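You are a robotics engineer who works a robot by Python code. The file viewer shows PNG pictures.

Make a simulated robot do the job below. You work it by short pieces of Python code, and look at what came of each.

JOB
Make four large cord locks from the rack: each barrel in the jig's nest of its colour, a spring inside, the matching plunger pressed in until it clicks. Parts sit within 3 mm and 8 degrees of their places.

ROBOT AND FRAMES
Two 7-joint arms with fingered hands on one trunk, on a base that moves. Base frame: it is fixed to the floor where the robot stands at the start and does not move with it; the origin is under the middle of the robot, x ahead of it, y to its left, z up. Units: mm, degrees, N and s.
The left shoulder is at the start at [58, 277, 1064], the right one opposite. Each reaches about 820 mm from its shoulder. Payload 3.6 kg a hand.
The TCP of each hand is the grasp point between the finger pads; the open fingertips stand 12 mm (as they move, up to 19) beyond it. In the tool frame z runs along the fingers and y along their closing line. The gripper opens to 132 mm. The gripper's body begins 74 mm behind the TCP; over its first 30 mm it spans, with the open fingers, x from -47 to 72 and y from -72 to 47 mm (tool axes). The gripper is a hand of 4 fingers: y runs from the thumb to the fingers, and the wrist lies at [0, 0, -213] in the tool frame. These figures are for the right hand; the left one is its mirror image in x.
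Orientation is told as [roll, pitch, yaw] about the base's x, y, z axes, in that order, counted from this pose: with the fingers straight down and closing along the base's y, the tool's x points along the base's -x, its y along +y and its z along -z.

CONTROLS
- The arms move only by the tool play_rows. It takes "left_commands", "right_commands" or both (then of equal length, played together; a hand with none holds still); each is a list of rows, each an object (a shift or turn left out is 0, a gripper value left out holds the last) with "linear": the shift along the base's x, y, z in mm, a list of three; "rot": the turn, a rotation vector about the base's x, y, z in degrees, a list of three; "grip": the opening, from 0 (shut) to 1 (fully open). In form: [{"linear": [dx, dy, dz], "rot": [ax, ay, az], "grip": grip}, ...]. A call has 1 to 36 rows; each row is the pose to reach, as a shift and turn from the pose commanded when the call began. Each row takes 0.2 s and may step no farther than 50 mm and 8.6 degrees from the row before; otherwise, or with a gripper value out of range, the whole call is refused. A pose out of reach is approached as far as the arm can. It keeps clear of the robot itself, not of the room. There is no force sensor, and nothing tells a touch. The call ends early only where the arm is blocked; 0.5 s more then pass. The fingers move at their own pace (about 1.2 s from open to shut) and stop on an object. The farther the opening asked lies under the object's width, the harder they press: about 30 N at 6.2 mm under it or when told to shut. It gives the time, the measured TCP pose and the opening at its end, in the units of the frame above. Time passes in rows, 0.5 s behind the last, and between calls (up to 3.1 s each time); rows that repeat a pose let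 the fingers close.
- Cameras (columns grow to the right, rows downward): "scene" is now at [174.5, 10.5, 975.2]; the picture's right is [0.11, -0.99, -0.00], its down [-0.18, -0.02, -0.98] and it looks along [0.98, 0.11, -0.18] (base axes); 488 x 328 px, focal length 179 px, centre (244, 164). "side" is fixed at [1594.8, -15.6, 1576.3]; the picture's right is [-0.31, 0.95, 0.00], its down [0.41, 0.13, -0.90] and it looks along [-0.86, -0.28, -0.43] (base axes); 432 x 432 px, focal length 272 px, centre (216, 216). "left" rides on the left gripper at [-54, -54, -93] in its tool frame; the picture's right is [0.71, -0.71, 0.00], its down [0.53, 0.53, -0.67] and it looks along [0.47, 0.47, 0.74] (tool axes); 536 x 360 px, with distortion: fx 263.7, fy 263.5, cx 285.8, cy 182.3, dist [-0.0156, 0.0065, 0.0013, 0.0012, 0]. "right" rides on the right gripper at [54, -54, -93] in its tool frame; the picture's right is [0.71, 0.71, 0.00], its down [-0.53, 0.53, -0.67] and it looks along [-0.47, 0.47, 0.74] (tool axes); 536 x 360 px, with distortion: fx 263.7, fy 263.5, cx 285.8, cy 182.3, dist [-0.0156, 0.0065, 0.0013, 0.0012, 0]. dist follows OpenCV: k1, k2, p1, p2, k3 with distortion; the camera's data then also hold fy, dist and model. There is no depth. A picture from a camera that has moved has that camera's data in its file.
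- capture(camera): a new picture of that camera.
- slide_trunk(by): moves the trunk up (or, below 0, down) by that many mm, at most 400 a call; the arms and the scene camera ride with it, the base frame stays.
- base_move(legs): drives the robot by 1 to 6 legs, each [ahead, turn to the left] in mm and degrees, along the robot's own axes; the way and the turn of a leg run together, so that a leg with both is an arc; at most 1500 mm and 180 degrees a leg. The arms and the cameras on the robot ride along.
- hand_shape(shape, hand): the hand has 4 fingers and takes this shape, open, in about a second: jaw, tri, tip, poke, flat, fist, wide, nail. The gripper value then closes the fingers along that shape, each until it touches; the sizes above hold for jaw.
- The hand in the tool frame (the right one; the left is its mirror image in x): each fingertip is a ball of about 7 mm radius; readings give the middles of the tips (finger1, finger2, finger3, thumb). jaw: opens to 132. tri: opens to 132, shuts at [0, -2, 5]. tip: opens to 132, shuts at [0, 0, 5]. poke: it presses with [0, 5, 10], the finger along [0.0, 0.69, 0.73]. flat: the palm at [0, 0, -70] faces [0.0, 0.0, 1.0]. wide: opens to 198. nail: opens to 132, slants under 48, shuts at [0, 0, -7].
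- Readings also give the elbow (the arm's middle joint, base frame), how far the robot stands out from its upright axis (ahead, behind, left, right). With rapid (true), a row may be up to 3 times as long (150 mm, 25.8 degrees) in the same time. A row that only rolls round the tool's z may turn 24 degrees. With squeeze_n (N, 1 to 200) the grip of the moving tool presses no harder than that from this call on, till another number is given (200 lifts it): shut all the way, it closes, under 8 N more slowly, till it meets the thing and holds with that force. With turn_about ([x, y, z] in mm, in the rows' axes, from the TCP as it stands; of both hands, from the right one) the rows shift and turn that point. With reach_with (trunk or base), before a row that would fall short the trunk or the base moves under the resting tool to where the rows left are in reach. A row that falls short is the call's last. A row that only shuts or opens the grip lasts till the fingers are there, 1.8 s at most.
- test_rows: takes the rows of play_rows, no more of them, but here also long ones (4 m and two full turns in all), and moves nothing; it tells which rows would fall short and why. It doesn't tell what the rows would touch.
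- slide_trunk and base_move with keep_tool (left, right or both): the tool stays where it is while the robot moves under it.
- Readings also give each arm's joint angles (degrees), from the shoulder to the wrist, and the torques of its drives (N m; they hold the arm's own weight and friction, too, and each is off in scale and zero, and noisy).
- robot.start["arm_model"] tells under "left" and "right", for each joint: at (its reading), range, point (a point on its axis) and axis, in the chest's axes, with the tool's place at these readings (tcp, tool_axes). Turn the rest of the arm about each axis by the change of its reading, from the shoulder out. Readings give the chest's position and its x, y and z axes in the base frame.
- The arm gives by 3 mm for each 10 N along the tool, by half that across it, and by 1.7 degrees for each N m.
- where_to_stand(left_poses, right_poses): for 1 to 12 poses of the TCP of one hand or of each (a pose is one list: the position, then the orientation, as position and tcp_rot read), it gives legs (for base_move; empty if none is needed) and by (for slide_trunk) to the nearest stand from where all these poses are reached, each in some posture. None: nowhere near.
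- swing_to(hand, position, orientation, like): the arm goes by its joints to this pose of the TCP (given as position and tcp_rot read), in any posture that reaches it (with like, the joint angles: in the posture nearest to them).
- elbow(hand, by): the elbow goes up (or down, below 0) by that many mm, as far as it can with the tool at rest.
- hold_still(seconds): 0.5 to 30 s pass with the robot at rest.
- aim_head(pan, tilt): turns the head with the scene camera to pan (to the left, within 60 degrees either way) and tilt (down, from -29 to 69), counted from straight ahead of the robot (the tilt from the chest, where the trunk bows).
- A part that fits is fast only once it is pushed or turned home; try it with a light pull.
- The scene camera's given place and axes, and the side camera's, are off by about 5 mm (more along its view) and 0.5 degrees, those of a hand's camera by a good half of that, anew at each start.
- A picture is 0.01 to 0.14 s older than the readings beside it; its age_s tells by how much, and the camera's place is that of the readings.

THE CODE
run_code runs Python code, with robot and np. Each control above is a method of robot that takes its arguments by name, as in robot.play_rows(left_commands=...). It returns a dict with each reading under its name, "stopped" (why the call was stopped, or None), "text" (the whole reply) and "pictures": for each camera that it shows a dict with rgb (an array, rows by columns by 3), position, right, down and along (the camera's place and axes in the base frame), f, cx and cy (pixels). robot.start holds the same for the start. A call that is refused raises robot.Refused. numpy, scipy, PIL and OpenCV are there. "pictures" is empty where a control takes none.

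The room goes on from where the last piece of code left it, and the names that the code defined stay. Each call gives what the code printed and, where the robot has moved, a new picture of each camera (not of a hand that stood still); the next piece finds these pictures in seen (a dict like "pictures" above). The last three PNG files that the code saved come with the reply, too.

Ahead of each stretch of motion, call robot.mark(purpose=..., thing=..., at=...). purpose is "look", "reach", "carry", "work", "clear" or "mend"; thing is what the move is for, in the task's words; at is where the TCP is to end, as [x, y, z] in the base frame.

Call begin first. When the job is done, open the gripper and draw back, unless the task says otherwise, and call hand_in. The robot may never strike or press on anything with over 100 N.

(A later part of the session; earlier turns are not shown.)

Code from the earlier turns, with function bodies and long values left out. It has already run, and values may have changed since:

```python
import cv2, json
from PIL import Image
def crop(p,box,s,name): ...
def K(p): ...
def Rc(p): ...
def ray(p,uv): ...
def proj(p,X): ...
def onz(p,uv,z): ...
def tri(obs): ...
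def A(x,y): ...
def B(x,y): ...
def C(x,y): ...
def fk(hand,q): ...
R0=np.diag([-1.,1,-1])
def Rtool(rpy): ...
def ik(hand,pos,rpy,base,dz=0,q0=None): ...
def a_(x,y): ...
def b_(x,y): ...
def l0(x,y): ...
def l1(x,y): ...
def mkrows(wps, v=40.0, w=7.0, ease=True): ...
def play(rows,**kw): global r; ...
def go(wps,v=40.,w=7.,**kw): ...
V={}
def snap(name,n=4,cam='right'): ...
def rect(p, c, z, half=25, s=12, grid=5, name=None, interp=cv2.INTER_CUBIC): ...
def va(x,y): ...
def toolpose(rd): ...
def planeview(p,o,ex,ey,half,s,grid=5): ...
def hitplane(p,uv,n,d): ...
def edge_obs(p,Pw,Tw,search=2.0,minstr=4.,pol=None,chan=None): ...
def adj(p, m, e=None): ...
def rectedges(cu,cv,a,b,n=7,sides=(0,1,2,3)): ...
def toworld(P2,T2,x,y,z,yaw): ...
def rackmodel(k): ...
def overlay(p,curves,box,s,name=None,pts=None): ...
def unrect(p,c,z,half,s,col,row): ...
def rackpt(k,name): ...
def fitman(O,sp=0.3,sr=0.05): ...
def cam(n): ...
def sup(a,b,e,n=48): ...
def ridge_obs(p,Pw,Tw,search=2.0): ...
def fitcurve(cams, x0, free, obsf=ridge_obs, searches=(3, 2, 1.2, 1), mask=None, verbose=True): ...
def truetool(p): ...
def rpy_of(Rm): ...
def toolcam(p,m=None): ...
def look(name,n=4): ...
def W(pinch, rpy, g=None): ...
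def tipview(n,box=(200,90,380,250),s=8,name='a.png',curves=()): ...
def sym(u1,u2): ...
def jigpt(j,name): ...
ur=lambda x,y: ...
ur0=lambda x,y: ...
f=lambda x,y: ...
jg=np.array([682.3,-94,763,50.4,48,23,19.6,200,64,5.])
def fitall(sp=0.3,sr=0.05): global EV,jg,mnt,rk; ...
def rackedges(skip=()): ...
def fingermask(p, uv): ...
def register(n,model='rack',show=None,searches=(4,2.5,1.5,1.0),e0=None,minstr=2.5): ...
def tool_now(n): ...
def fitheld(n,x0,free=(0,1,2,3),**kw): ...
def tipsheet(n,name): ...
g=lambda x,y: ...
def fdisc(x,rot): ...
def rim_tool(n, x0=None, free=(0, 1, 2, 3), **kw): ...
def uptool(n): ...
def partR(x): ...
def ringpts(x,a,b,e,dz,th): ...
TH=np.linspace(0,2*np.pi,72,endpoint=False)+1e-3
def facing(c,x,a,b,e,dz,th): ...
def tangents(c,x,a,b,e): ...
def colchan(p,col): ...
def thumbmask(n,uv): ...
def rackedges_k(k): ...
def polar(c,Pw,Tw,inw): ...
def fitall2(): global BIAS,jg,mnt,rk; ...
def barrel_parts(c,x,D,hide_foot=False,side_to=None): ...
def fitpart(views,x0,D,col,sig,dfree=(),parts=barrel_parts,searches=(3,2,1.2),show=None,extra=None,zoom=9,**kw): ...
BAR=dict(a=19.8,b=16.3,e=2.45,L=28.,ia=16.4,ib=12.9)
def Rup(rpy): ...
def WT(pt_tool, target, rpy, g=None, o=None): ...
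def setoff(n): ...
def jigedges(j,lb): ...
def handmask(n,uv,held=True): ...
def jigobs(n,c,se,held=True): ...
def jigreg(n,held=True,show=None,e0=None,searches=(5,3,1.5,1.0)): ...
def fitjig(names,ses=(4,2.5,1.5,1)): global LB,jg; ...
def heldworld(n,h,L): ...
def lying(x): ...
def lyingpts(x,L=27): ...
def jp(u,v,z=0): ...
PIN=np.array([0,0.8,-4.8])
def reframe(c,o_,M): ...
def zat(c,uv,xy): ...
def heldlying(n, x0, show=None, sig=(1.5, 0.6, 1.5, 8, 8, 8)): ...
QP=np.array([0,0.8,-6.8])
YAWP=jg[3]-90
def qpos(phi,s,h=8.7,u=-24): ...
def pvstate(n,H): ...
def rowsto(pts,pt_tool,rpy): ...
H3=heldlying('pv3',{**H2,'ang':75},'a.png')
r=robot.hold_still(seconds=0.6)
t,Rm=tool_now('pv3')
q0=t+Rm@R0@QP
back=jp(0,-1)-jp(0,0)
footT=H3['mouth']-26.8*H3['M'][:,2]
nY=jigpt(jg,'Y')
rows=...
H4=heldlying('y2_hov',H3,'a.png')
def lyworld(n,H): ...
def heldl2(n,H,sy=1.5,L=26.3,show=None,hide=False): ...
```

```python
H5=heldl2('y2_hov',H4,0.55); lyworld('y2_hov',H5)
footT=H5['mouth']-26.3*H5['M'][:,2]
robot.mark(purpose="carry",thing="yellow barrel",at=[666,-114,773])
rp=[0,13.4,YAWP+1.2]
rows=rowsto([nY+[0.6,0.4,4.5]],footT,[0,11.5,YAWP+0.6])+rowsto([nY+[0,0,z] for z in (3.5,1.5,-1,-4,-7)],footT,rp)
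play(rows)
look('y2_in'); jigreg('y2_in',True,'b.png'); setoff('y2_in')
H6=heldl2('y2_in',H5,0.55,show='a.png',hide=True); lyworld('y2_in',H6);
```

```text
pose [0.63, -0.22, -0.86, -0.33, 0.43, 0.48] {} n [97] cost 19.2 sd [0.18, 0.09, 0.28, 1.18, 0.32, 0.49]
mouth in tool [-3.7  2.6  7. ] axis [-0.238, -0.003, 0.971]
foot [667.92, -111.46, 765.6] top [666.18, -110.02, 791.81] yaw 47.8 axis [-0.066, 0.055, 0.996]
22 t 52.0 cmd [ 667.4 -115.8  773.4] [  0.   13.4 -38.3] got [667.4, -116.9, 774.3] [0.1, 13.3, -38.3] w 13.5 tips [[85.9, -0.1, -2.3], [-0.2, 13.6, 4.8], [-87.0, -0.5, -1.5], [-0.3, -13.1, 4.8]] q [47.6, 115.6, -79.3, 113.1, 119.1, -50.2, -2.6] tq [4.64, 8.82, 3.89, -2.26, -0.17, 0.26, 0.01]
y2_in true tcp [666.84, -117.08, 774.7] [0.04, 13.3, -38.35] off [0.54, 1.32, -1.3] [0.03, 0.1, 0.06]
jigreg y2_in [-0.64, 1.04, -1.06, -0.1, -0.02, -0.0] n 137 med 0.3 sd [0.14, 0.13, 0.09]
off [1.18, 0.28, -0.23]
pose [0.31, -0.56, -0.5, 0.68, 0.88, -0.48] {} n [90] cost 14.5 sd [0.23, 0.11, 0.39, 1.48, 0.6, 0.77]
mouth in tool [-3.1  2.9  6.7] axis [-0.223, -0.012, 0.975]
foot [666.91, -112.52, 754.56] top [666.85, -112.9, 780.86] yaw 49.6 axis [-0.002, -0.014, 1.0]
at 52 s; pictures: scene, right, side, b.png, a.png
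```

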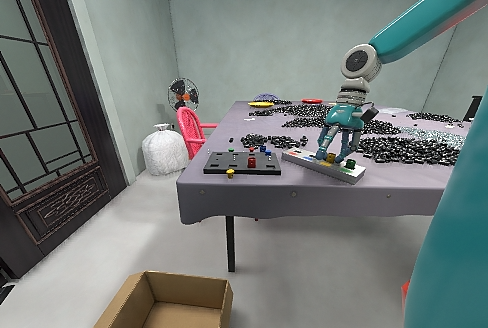

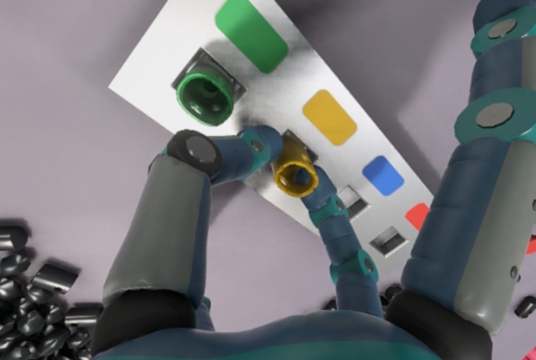

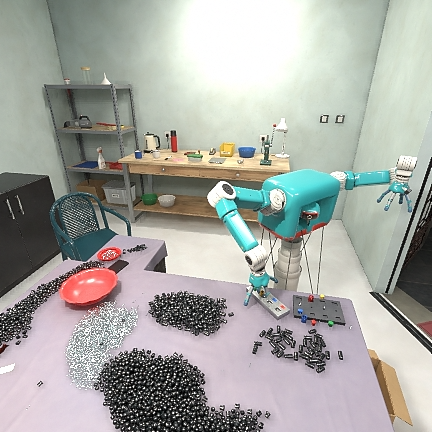

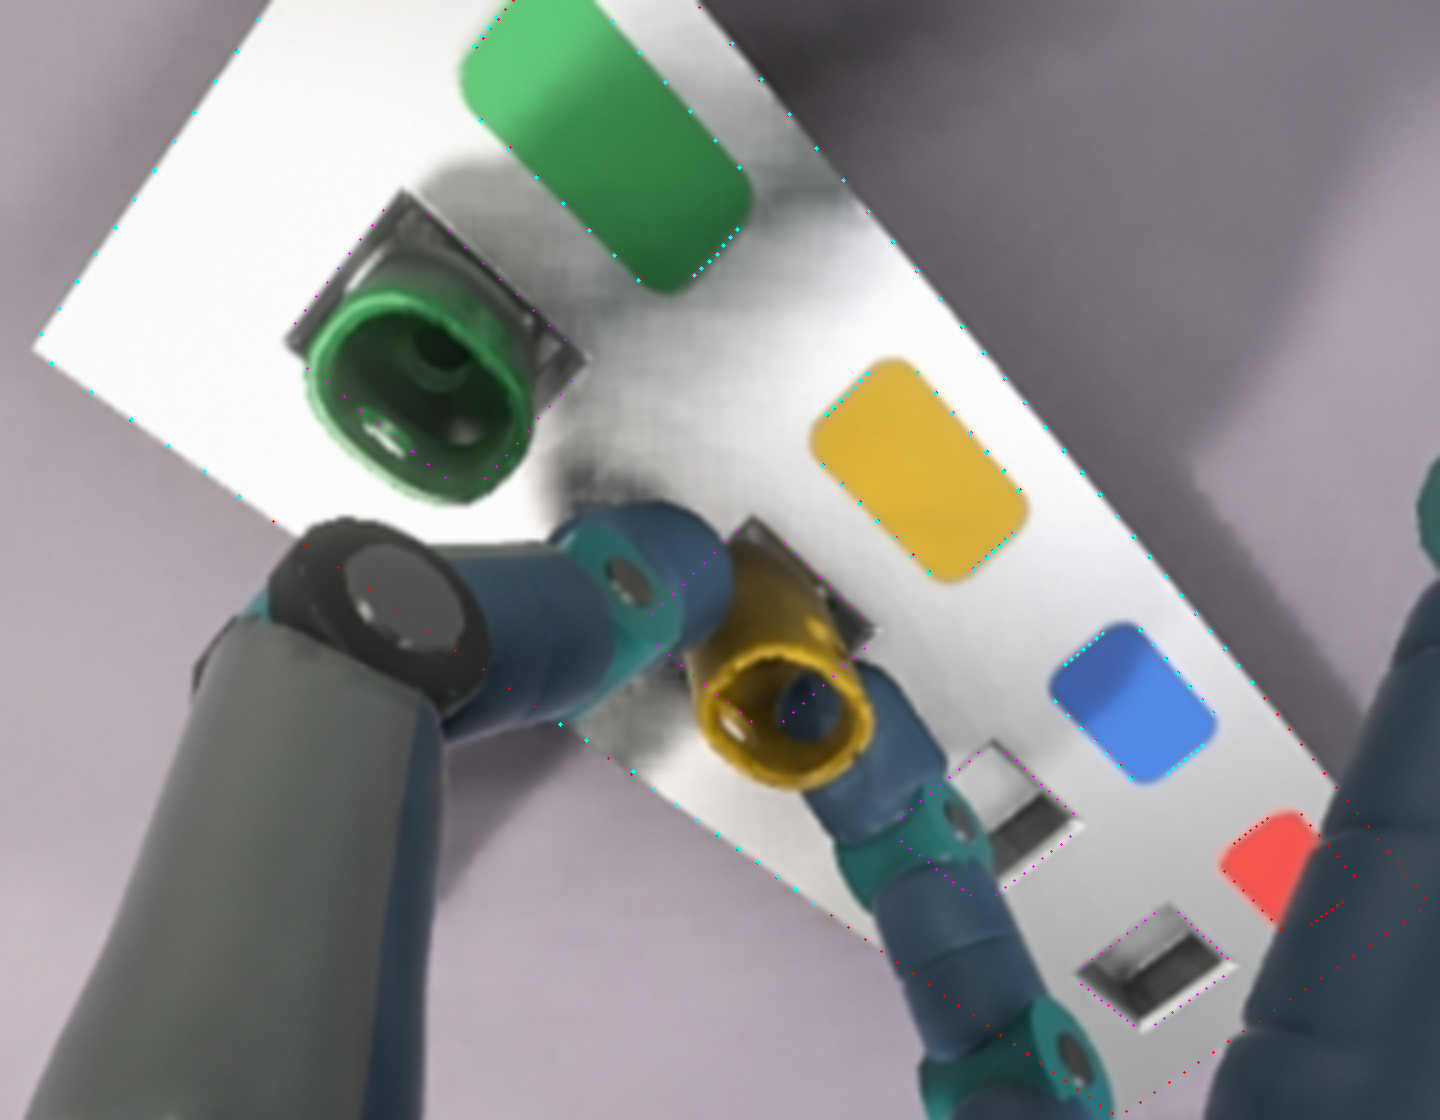

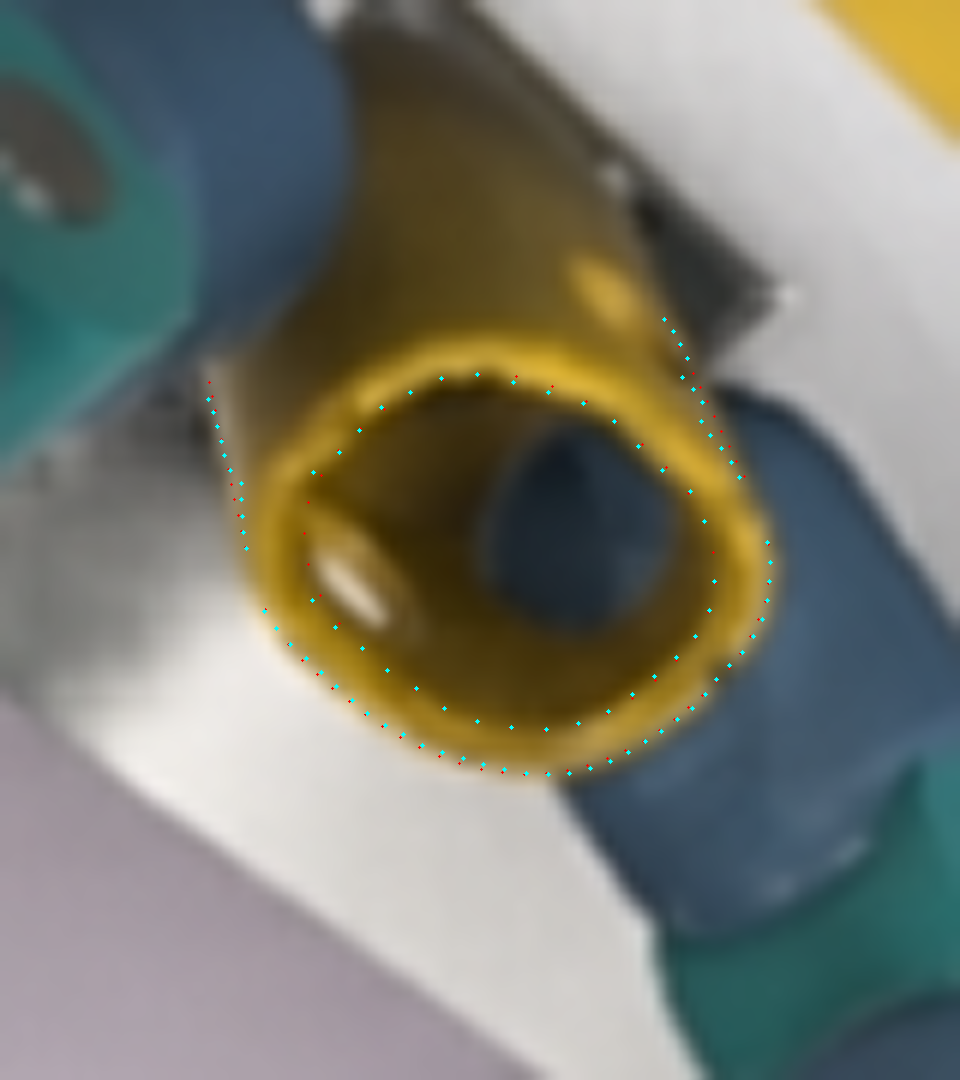

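```python
robot.mark(purpose="clear",thing="yellow barrel",at=[666,-116,773])
play([{'linear':[-0.2,0.1,-1]},{'linear':[-0.2,0.1,-1],'grip':25/132}])
look('y2_rel'); jigreg('y2_rel',True); setoff('y2_rel')
YB,_=fitpart([(cam('y2_rel'),lambda uv:thumbmask('y2_rel',uv))],[666.3,-112.5,778,50.5,0,0],BAR,'Y',[.3,.3,2,5,1,1],hide_foot=True,side_to=12,show='a.png',zoom=12,searches=(5,3,1.5))
```

```text
23 t 53.5 cmd [ 667.2 -115.7  772.4] [  0.   13.4 -38.3] got [668.2, -115.1, 774.9] [0.1, 13.3, -38.3] w 28.5 tips [[85.9, -0.1, -2.3], [0.1, 20.0, 4.7], [-87.0, -0.5, -1.5], [-0.1, -19.6, 4.1]] q [47.6, 115.5, -79.2, 113.0, 119.0, -50.2, -2.5] tq [4.62, 9.63, 3.37, -1.63, -0.06, -0.15, -0.01]
y2_rel true tcp [668.67, -114.27, 773.29] [0.16, 13.34, -38.23] off [-1.48, -1.39, -0.88] [-0.09, 0.14, -0.03]
jigreg y2_rel [-1.94, -1.03, -0.07, -0.12, -0.01, -0.07] n 136 med 0.3 sd [0.14, 0.14, 0.09]
off [0.46, -0.35, -0.81]
pose [666.4, -112.2, 777.85, 47.89, -0.11, -1.66] {} n [89] cost 18.1 sd [0.21, 0.11, 0.35, 1.32, 0.55, 0.66]
at 53 s; pictures: scene, right, side, a.png
```

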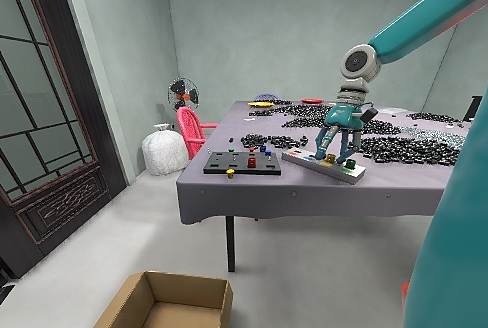

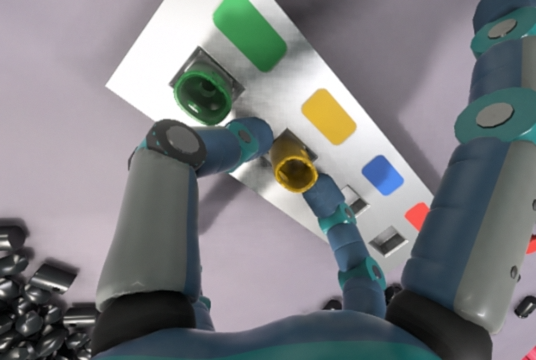

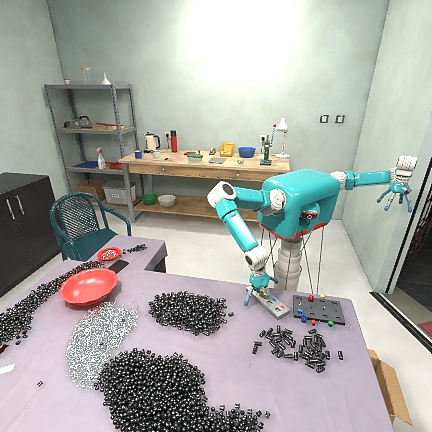

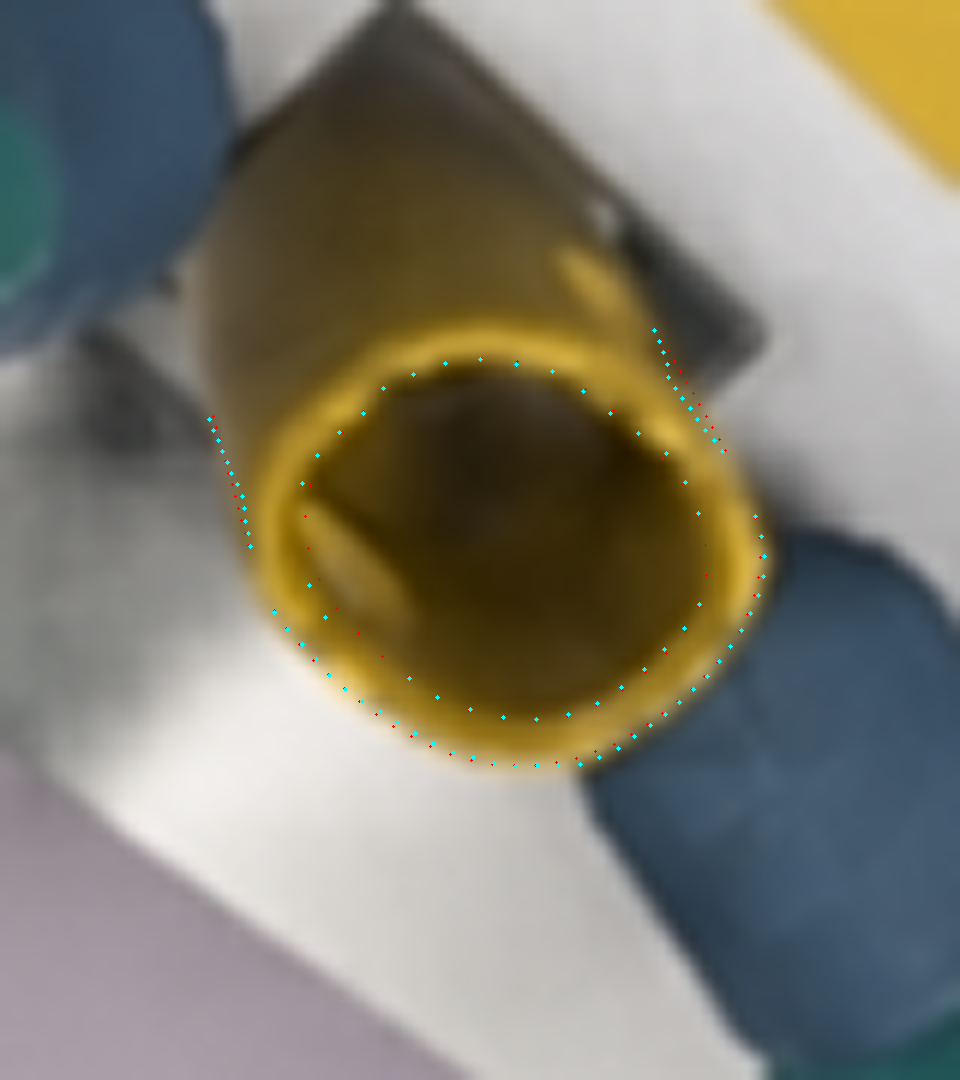

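```python
BB,_=fitpart([(cam('v1'),None)],[738.5,64.5,767,95,0,0],BAR,'B',[2,2,.2,10,.3,.3],hide_foot=True,side_to=14,show='b.png',zoom=12)
t,Rm=tool_now('y2_rel'); pin=t+Rm@R0@PIN
robot.mark(purpose="reach",thing="blue barrel",at=[738,64,790])
orack=[0.1,-0.5,0.6]
rows=mkrows([WT(PIN,pin+[0,0,17],[0,11,-38.3]),WT(PIN,pin+[6,16,38],[0,5,-44]),WT(PIN,BB[:3]+[-4,-22,40],[0,-2,-79],21),WT(PIN,BB[:3]+[0,0,17],[0,-3,BB[3]-180],21,o=orack)],v=32,w=8)
print(len(rows),robot.test_rows(right_commands=rows)['text']); play(rows)
look('b_hov'); register('b_hov',show='c.png'); setoff('b_hov')
BB,_=fitpart([(cam('v1'),None),(cam('b_hov'),lambda uv:thumbmask('b_hov',uv))],BB,BAR,'B',[2,2,1,10,.3,.3],hide_foot=True,side_to=14,show='a.png',zoom=9)
```

```text
pose [740.37, 65.02, 766.98, 83.38, -0.07, -0.02] {} n [94] cost 10.9 sd [0.21, 0.1, 0.2, 2.05, 0.29, 0.29]
11 every row is in reach
right fingertips at the last pose, as now bent (base frame): [[750.0, 150.0, 787.0], [760.0, 62.0, 785.0], [730.0, -22.0, 796.0], [721.0, 66.0, 786.0]]
24 t 56.1 cmd [739.7  64.9 789.4] [  0.   -3.  -96.6] got [740.1, 64.8, 789.6] [-0.2, -3.1, -96.5] w 20.1 tips [[92.8, 0.0, -5.5], [0.8, 18.4, 4.3], [-95.9, 0.0, -9.1], [-0.5, -17.2, 5.9]] q [66.6, 81.2, -71.8, 89.1, 93.9, -78.9, 82.2] tq [14.47, 7.79, 5.28, -0.87, -0.12, 0.03, -0.08]
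b_hov true tcp [740.23, 64.32, 788.53] [-0.03, -2.91, -96.52] off [-0.53, 0.55, 0.85] [-0.1, -0.02, -0.1]
reg b_hov [-0.87, -0.22, 0.49, -0.03, 0.06, 0.03] n 53 med 0.11 sd [0.18, 0.16, 0.17]
off [0.35, 0.77, 0.35]
pose [739.67, 64.94, 767.54, 96.75, 0.02, 0.15] {} n [94, 60] cost 26.6 sd [0.09, 0.06, 0.12, 1.22, 0.27, 0.28]
at 56 s; pictures: scene, right, side, b.png, c.png, a.png
```

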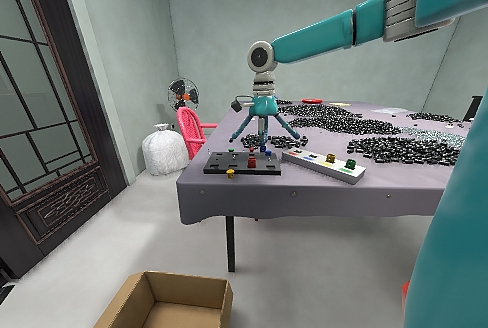

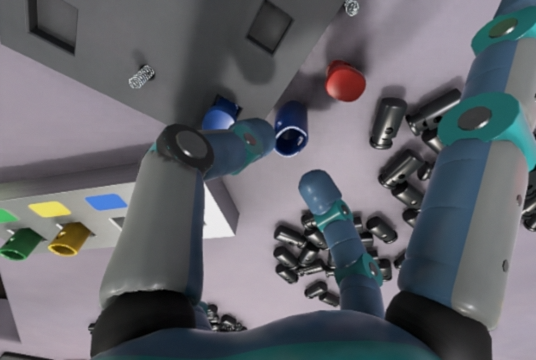

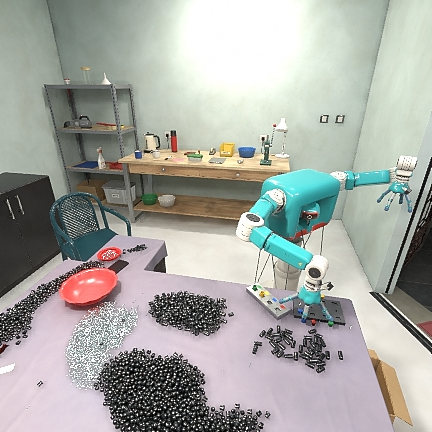

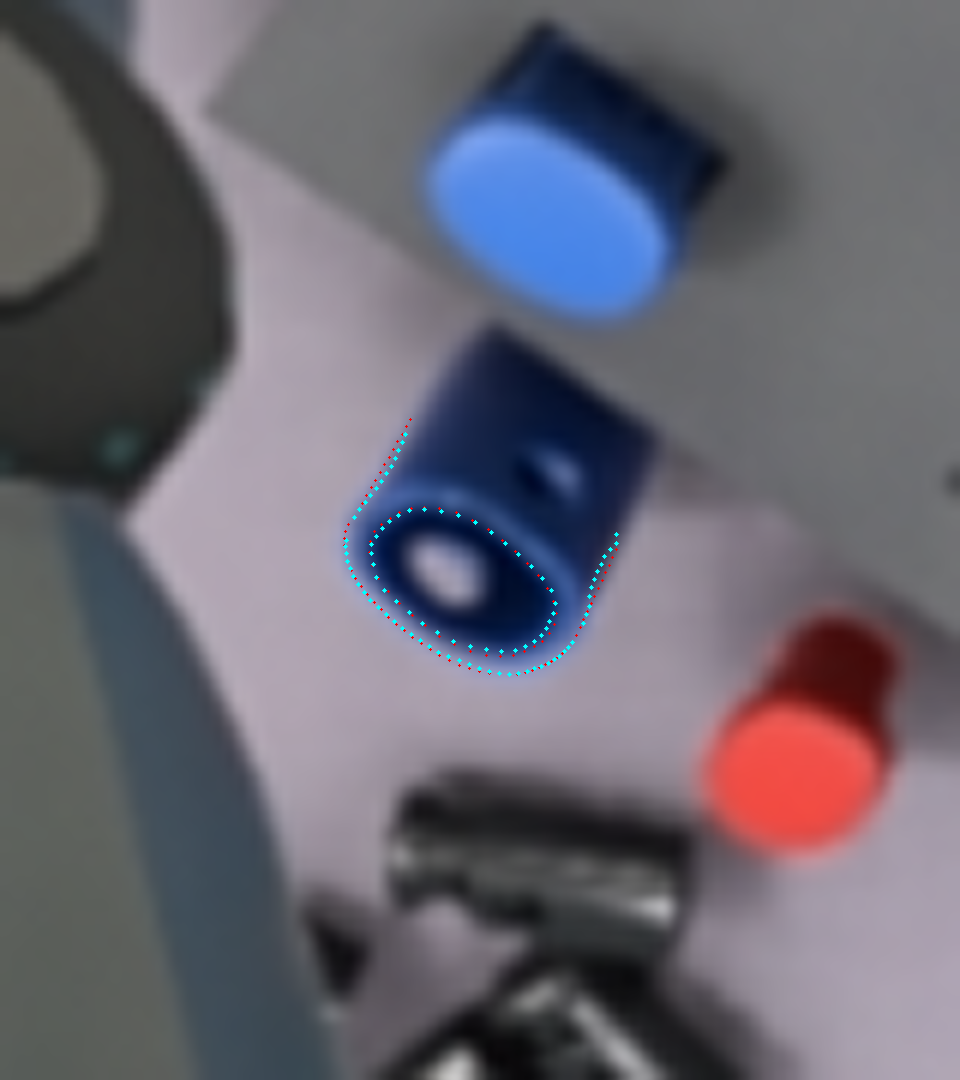

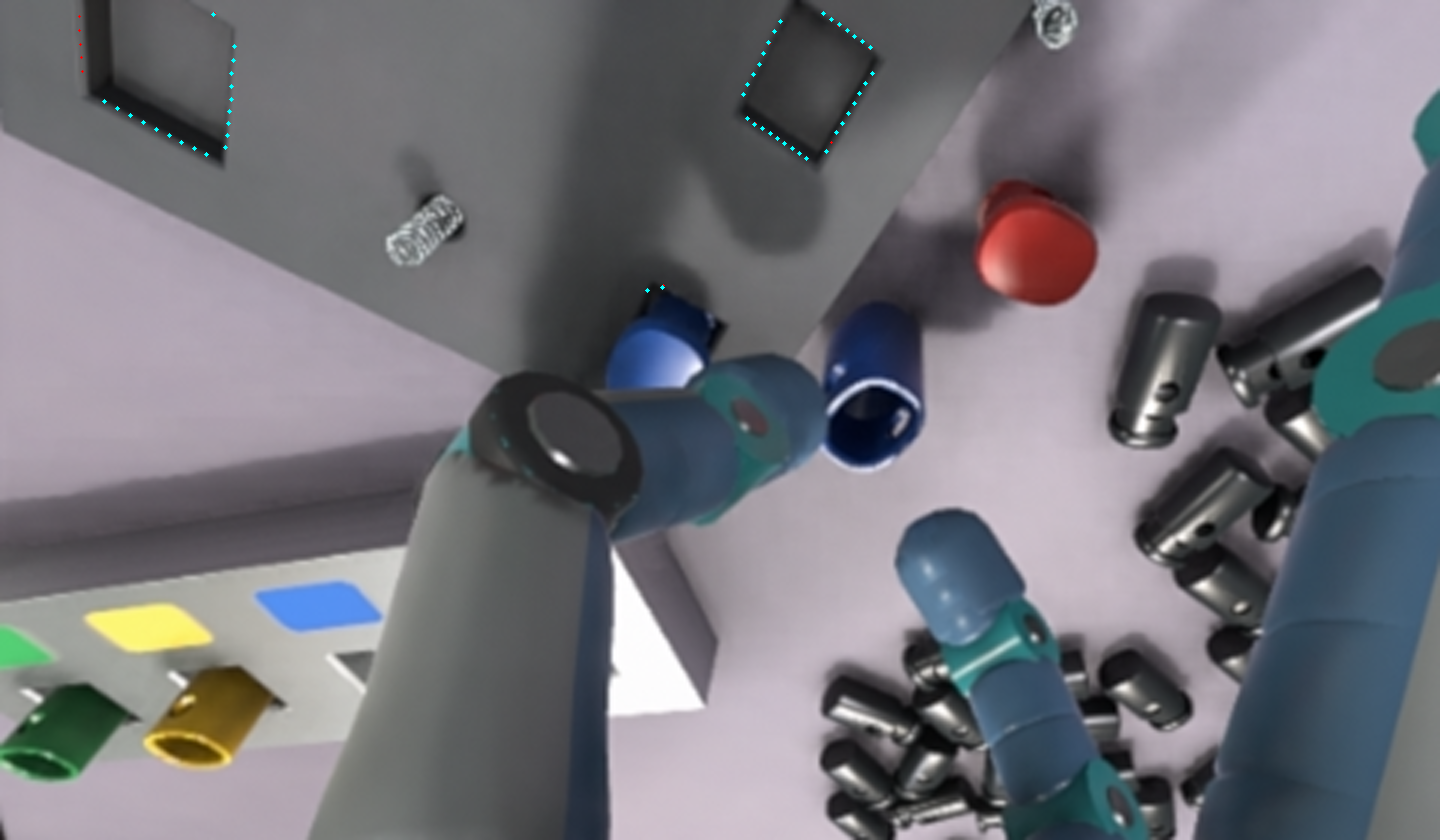

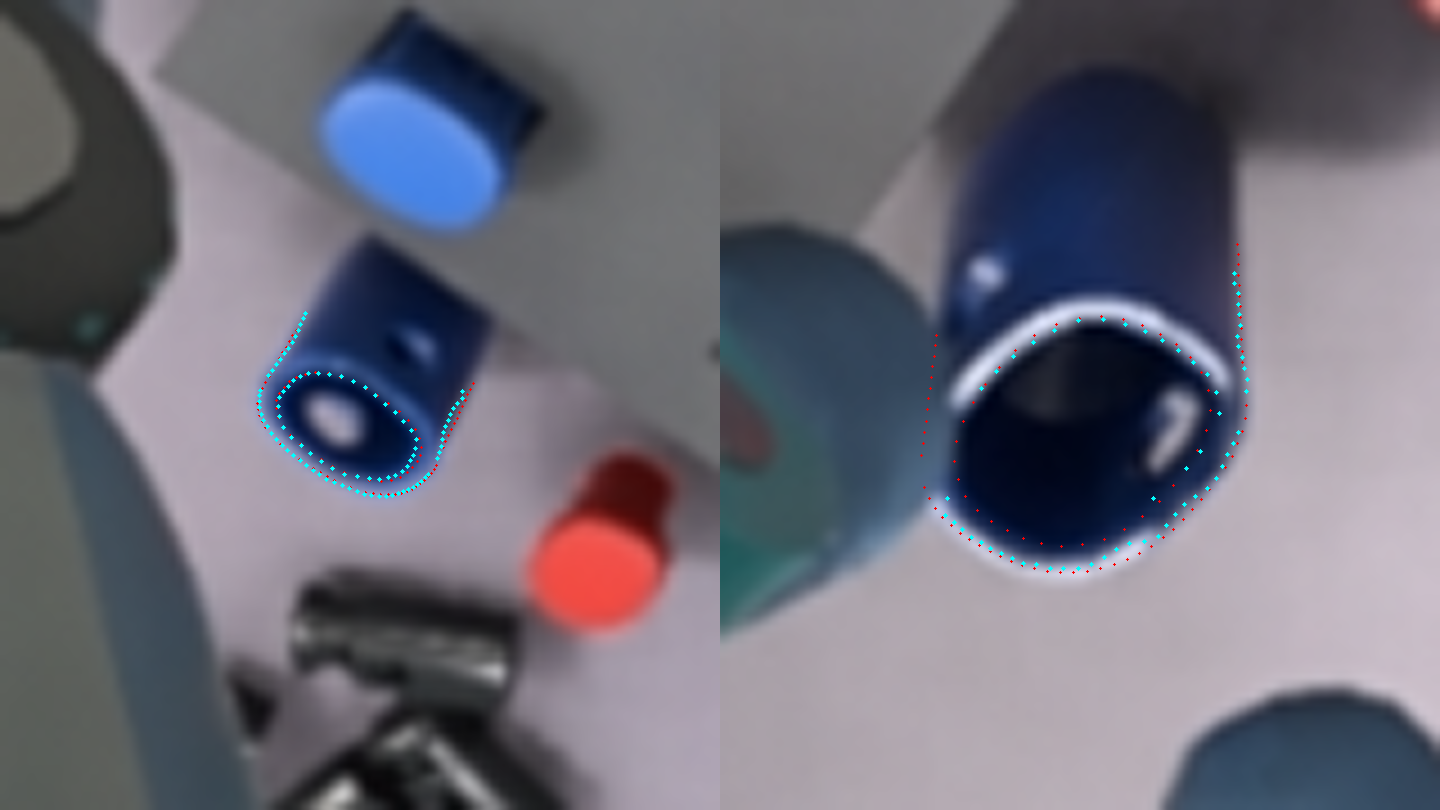

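```python
def holepts(x,side):
    return np.vstack([np.c_[2.9*np.cos(TH[::3]),np.full(24,side*y_),-7.3+2.9*np.sin(TH[::3])] for y_ in (8.0,6.2)])@partR(x).T+x[:3]
rowsim=[]
for yaw in (85,92,99):
    x=np.r_[BB[:3],yaw,0,0]; ims=[]
    for n in ('v1','b_hov'):
        u=proj(cam(n),BB[:3]+[0,0,-4])[0].astype(int); h=16 if n=='v1' else 24
        ims.append(overlay(cam(n),[(holepts(x,1),(255,0,0)),(holepts(x,-1),(255,255,0)),(ringpts(x,17.9,14.5,2.4,0,TH)[0],(0,255,0))],(u[0]-h,u[1]-h,u[0]+h,u[1]+h),240//h))
    rowsim.append(np.vstack(ims))
Image.fromarray(np.hstack(rowsim)).save('a.png')
```

```text
at 56 s; pictures: a.png
```

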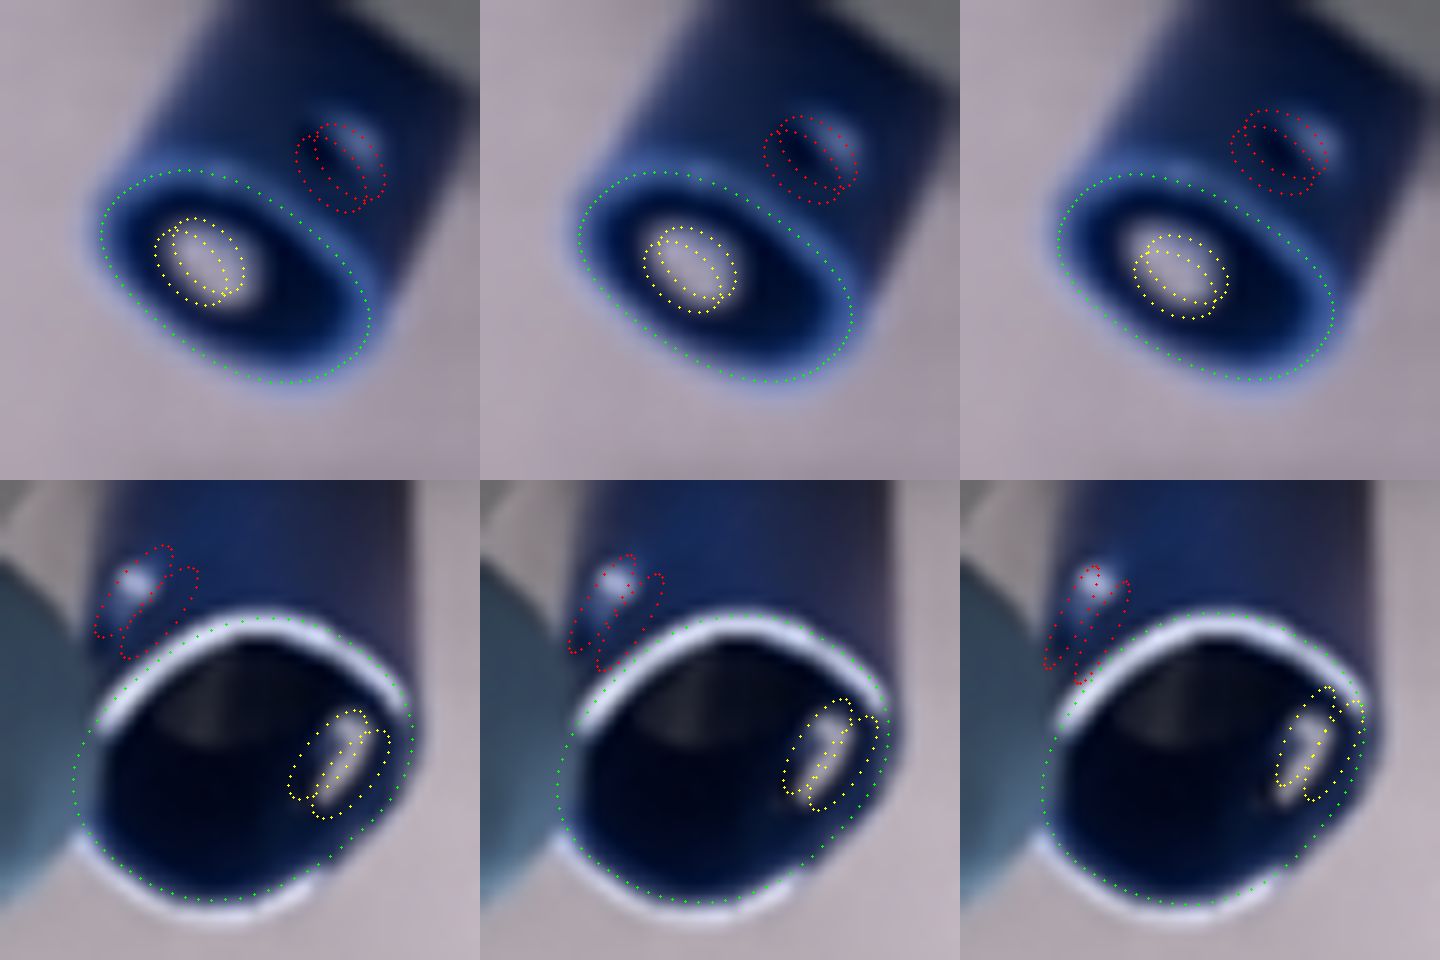

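```python
BB[:4]=[739.8,64.8,767.3,91]
robot.mark(purpose="reach",thing="blue barrel",at=[739.3,64.6,766])
go([WT(PIN,BB[:3]+[0,0,7],[0,-2.6,-89]),WT(PIN,BB[:3]+[0,0,-6],[0,-2.6,-89])],v=9,w=5)
look('b_pre'); register('b_pre'); setoff('b_pre')
def pinch_now(n):
    t,Rm=tool_now(n); return t+Rm@R0@PIN
print('pinch',pinch_now('b_pre'))
tipview('b_pre',curves=[(ringpts(BB,17.9,14.5,2.4,0,TH)[0],(255,0,0)),(holepts(BB,1),(255,0,0)),(holepts(BB,-1),(255,255,0))])
```

```text
25 t 57.4 cmd [739.3  65.8 766.4] [  0.   -2.6 -89. ] got [739.2, 63.5, 767.4] [-0.4, -2.5, -89.2] w 20.1 tips [[92.8, 0.0, -5.5], [0.8, 18.4, 4.3], [-95.9, 0.0, -9.1], [-0.5, -17.2, 5.9]] q [64.2, 79.9, -72.0, 88.6, 92.4, -76.1, 75.2] tq [13.48, 7.97, 4.94, -1.22, -0.15, 0.02, -0.08]
b_pre true tcp [738.52, 65.09, 766.93] [-0.21, -2.58, -89.24] off [0.82, 0.68, -0.48] [-0.02, -0.21, 0.25]
reg b_pre [0.08, -0.67, -0.54, -0.01, 0.03, 0.01] n 49 med 0.12 sd [0.15, 0.13, 0.13]
off [0.75, 1.35, 0.06]
pinch [739.4  64.2 761.6]
at 57 s; pictures: scene, right, side, a.png
```

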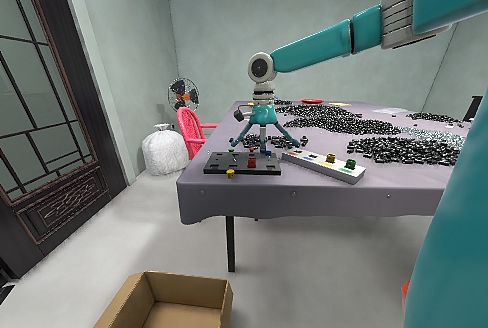

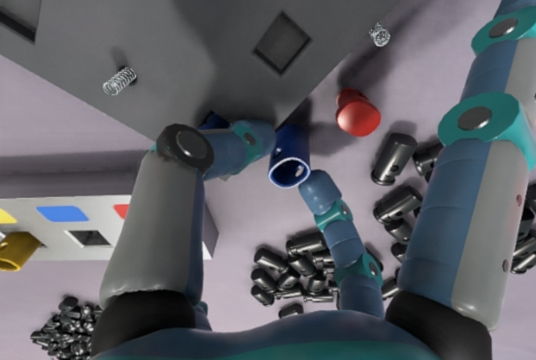

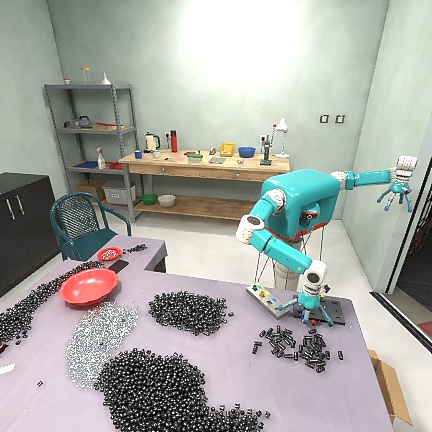

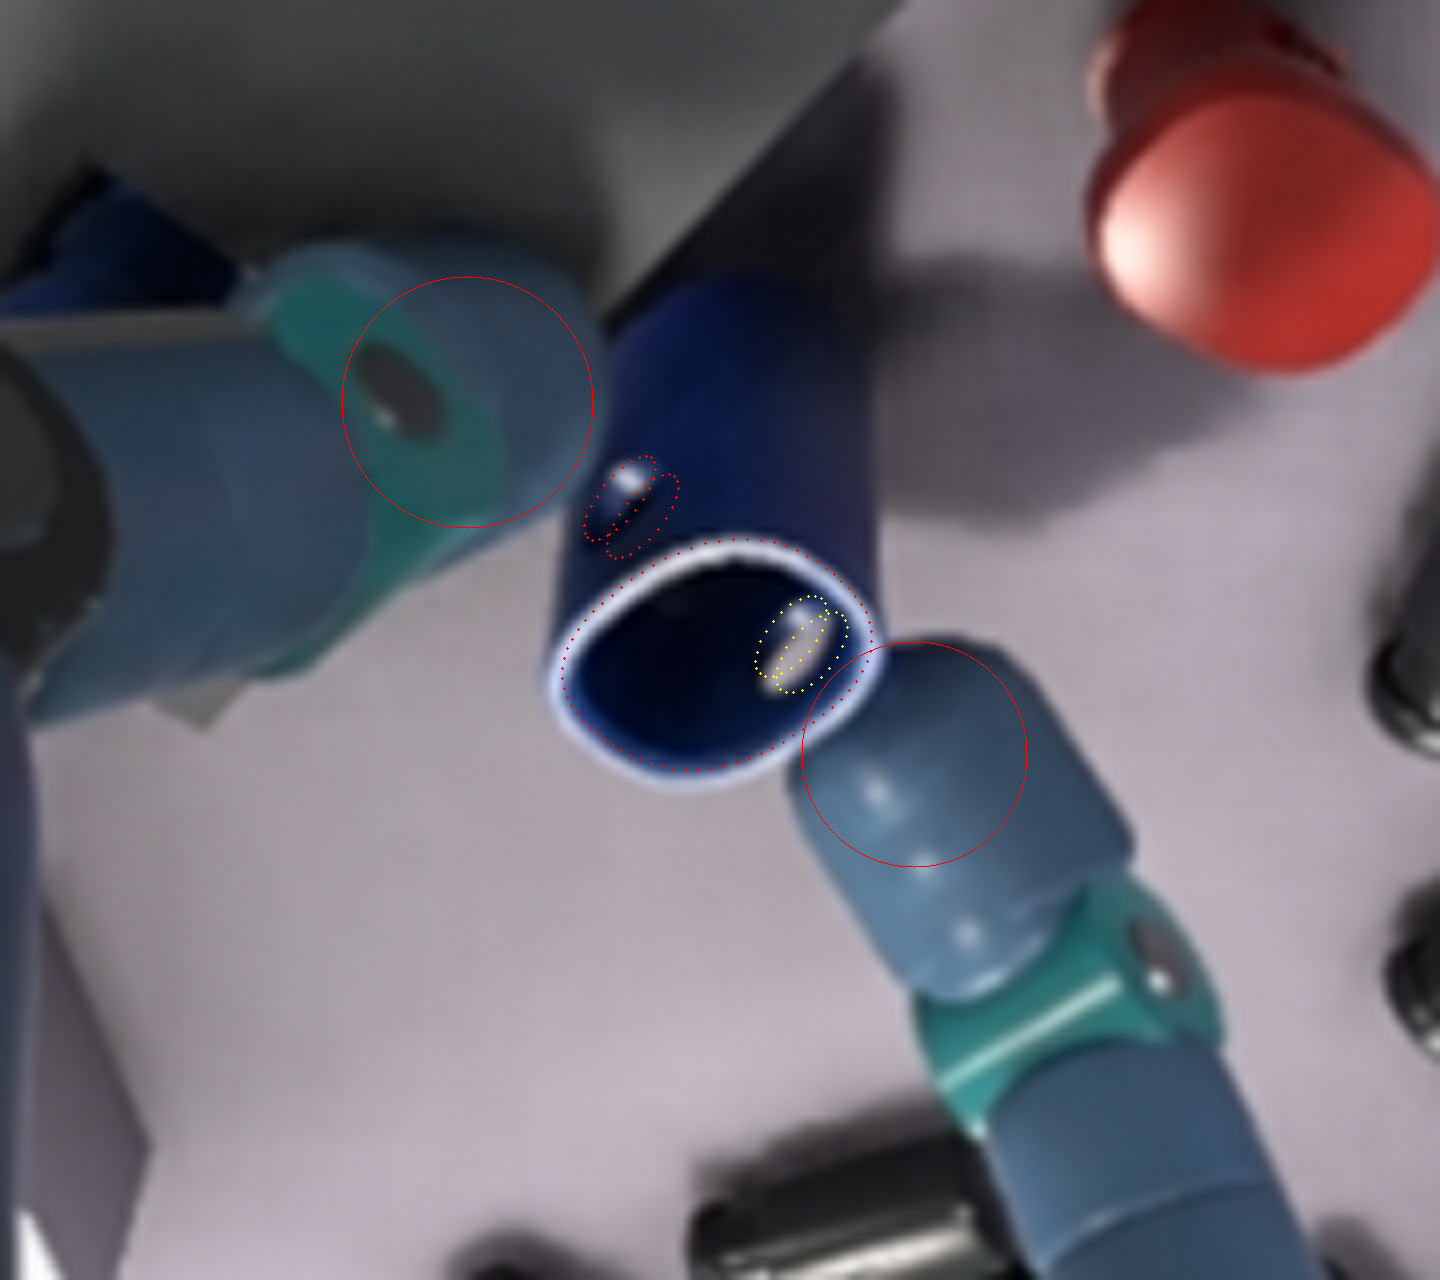

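```python
robot.mark(purpose="reach",thing="blue barrel",at=[739,65,766.3])
d=[0.4,0.5,0]
play([{'linear':d},{'linear':d,'grip':0.0}],squeeze_n=3)
look('b_grip'); register('b_grip'); setoff('b_grip')
tipview('b_grip',curves=[(ringpts(BB,17.9,14.5,2.4,0,TH)[0],(255,0,0))])
```

```text
26 t 58.7 cmd [739.7  66.3 766.4] [  0.   -2.6 -89. ] got [739.4, 65.6, 766.0] [-0.4, -2.5, -89.2] w 13.4 tips [[88.2, -0.1, -3.3], [-0.3, 14.0, 4.3], [-91.0, 0.5, -4.1], [0.2, -12.3, 4.3]] q [64.2, 79.7, -72.0, 88.4, 92.3, -76.1, 75.2] tq [14.21, 7.85, 5.11, -0.97, -0.19, -0.08, 0.03]
b_grip true tcp [739.34, 64.6, 766.11] [-0.27, -2.52, -89.33] off [0.41, 1.67, 0.34] [-0.08, -0.27, 0.34]
reg b_grip [-0.51, 0.28, -0.5, -0.01, 0.03, 0.1] n 49 med 0.12 sd [0.15, 0.13, 0.13]
off [0.91, 1.39, 0.84]
at 59 s; pictures: scene, right, side, a.png
```

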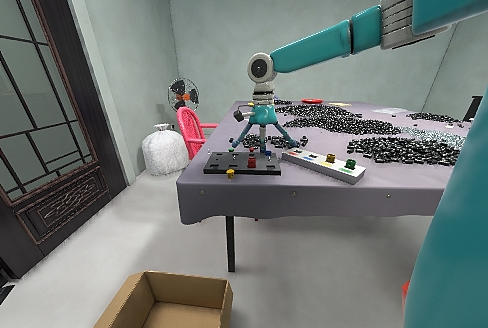

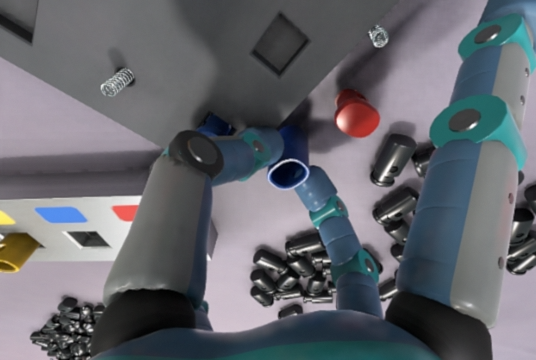

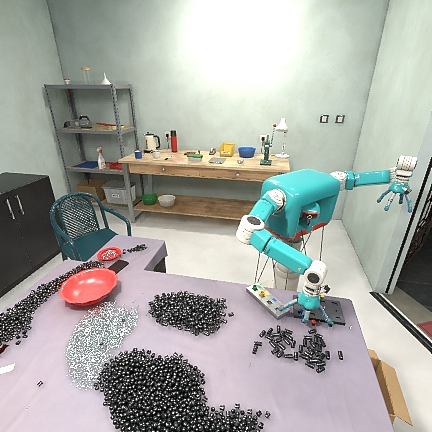

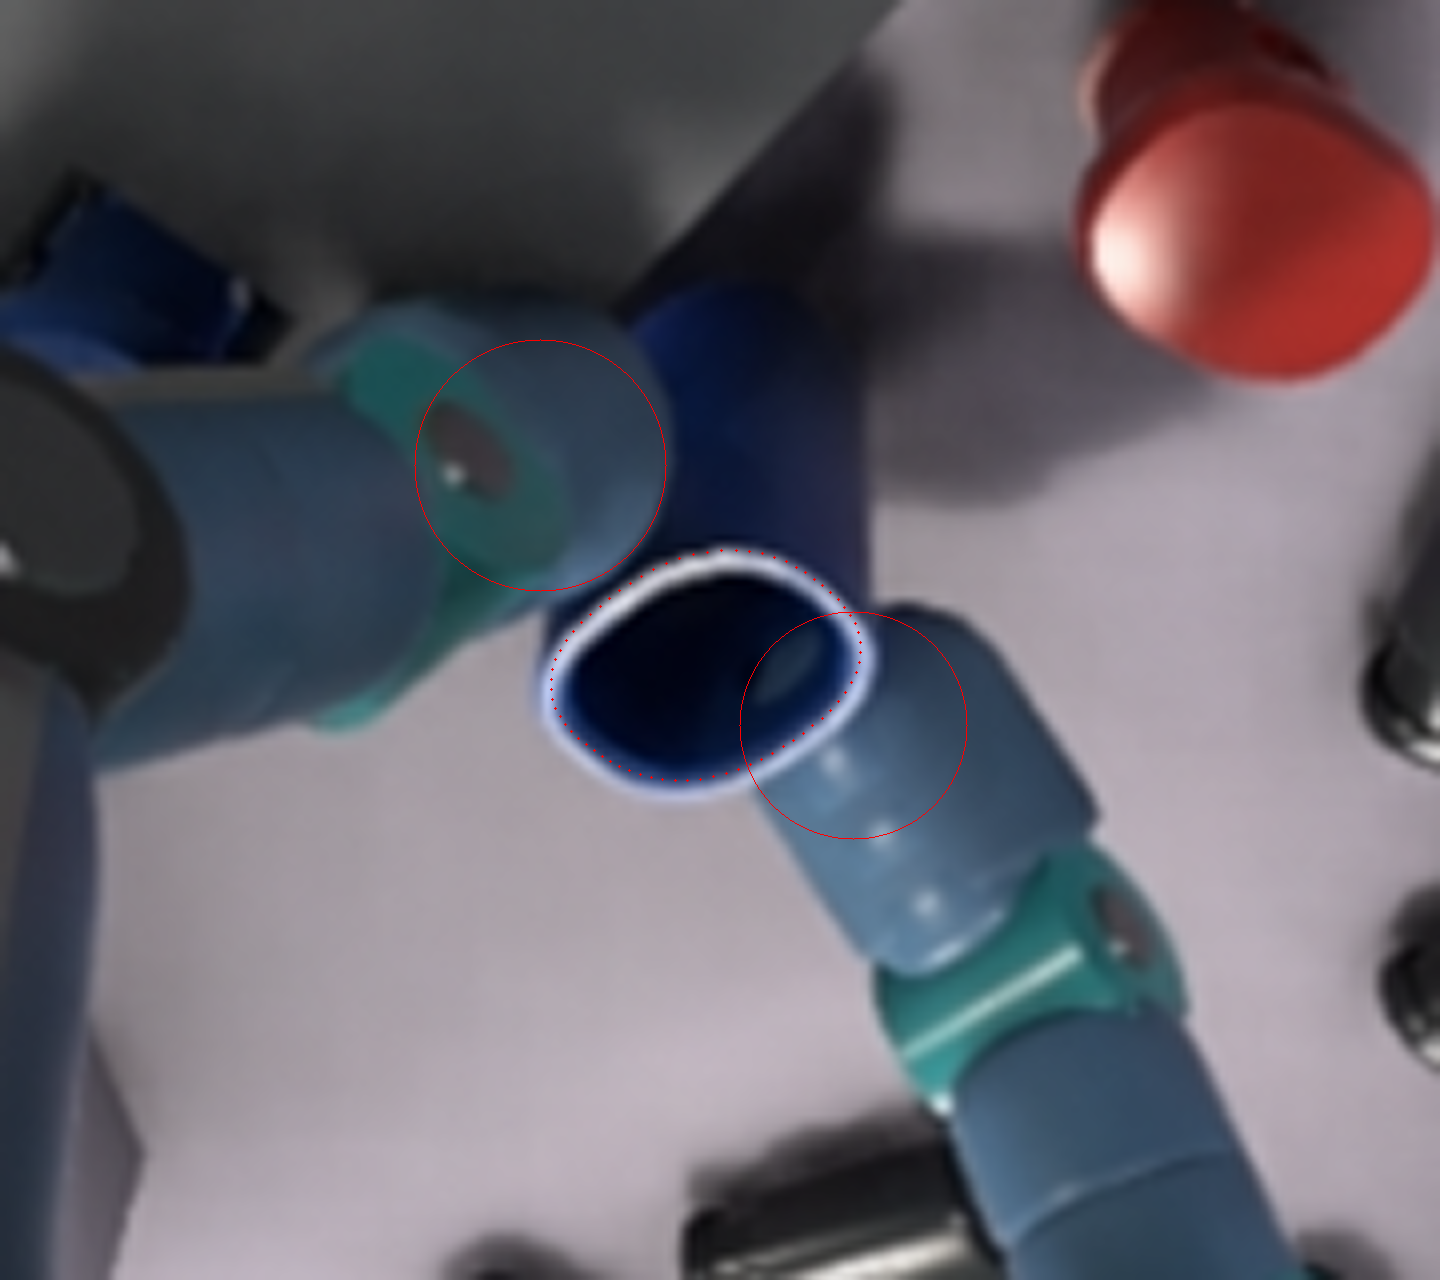

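```python
def intool(n,X):
    t,Rm=tool_now(n); U=Rm@R0; M=U.T@partR(X)
    yaw=np.degrees(np.arctan2(M[1,0],M[0,0])); yaw=(yaw+90)%180-90; ax=M[:,2]
    return np.r_[U.T@(X[:3]-t),yaw,np.degrees(-np.arcsin(ax[1])),np.degrees(np.arcsin(ax[0]))]
BB[2]=767.8; hb=intool('b_grip',BB); print(hb)
foot=hb[:3]+partR(hb)@[0,0,-26.3]; nB=jigpt(jg,'B'); t,Rm=tool_now('b_grip'); f0=t+Rm@R0@foot
robot.mark(purpose="carry",thing="blue barrel",at=[696.5,-75,792])
oj=[0.6,1.2,0.4]
rows=mkrows([WT(foot,f0+[0,0,12],[0,-2.6,-89]),WT(foot,f0+[0,-10,32],[0,-2.6,-93]),WT(foot,nB+[8,25,17],[0,-2.6,-123],o=oj),WT(foot,nB+[0,0,5.5],[0,-2.6,jg[3]-180],o=oj)],v=24,w=6)
print(len(rows),robot.test_rows(right_commands=rows)['text']); play(rows)
look('b_hov2'); jigreg('b_hov2',True,'b.png'); setoff('b_hov2')
hb2,_=fitpart([(uptool('b_hov2'),lambda uv:thumbmask('b_hov2',uv))],hb,BAR,'B',[1,0.7,0.3,4,2,3],show='a.png',zoom=12)
heldworld('b_hov2',hb,26.3); heldworld('b_hov2',hb2,26.1); print(nB)
```

```text
[0.2 1.  2.2 0.3 0.1 2.5]
10 every row is in reach
right fingertips at the last pose, as now bent (base frame): [[753.0, -5.0, 791.0], [707.0, -83.0, 787.0], [639.0, -144.0, 801.0], [687.0, -67.0, 787.0]]
27 t 61.1 cmd [696.7 -73.5 791.4] [   0.    -2.6 -129.5] got [694.6, -72.2, 790.1] [0.0, -2.6, -129.5] w 13.4 tips [[87.7, -0.2, -2.7], [-0.3, 14.0, 4.3], [-87.9, -0.5, -2.4], [0.2, -12.3, 4.3]] q [53.7, 106.6, -71.9, 112.7, 98.9, -65.3, 111.5] tq [8.12, 9.33, 4.87, -1.74, -0.09, -0.12, -0.06]
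b_hov2 true tcp [694.8, -71.98, 790.1] [0.05, -2.6, -129.6] off [1.88, -1.53, 1.3] [0.04, 0.04, 0.1]
jigreg b_hov2 [-0.83, 0.04, -0.72, -0.07, 0.0, 0.11] n 88 med 0.17 sd [0.16, 0.13, 0.14]
off [2.7, -1.57, 2.02]
pose [0.32, 1.39, 1.71, 1.0, 0.66, 0.92] {} n [92] cost 17.2 sd [0.15, 0.14, 0.2, 1.48, 0.33, 0.3]
tcp [693.97, -71.94, 789.37] foot [694.69, -72.69, 765.27] top [694.65, -72.62, 791.57] yaw -129.3
tcp [693.97, -71.94, 789.37] foot [694.65, -73.8, 765.01] top [694.89, -73.0, 791.1] yaw -128.6
[696.8 -75.4 761.4]
at 61 s; pictures: scene, right, side, b.png, a.png
```

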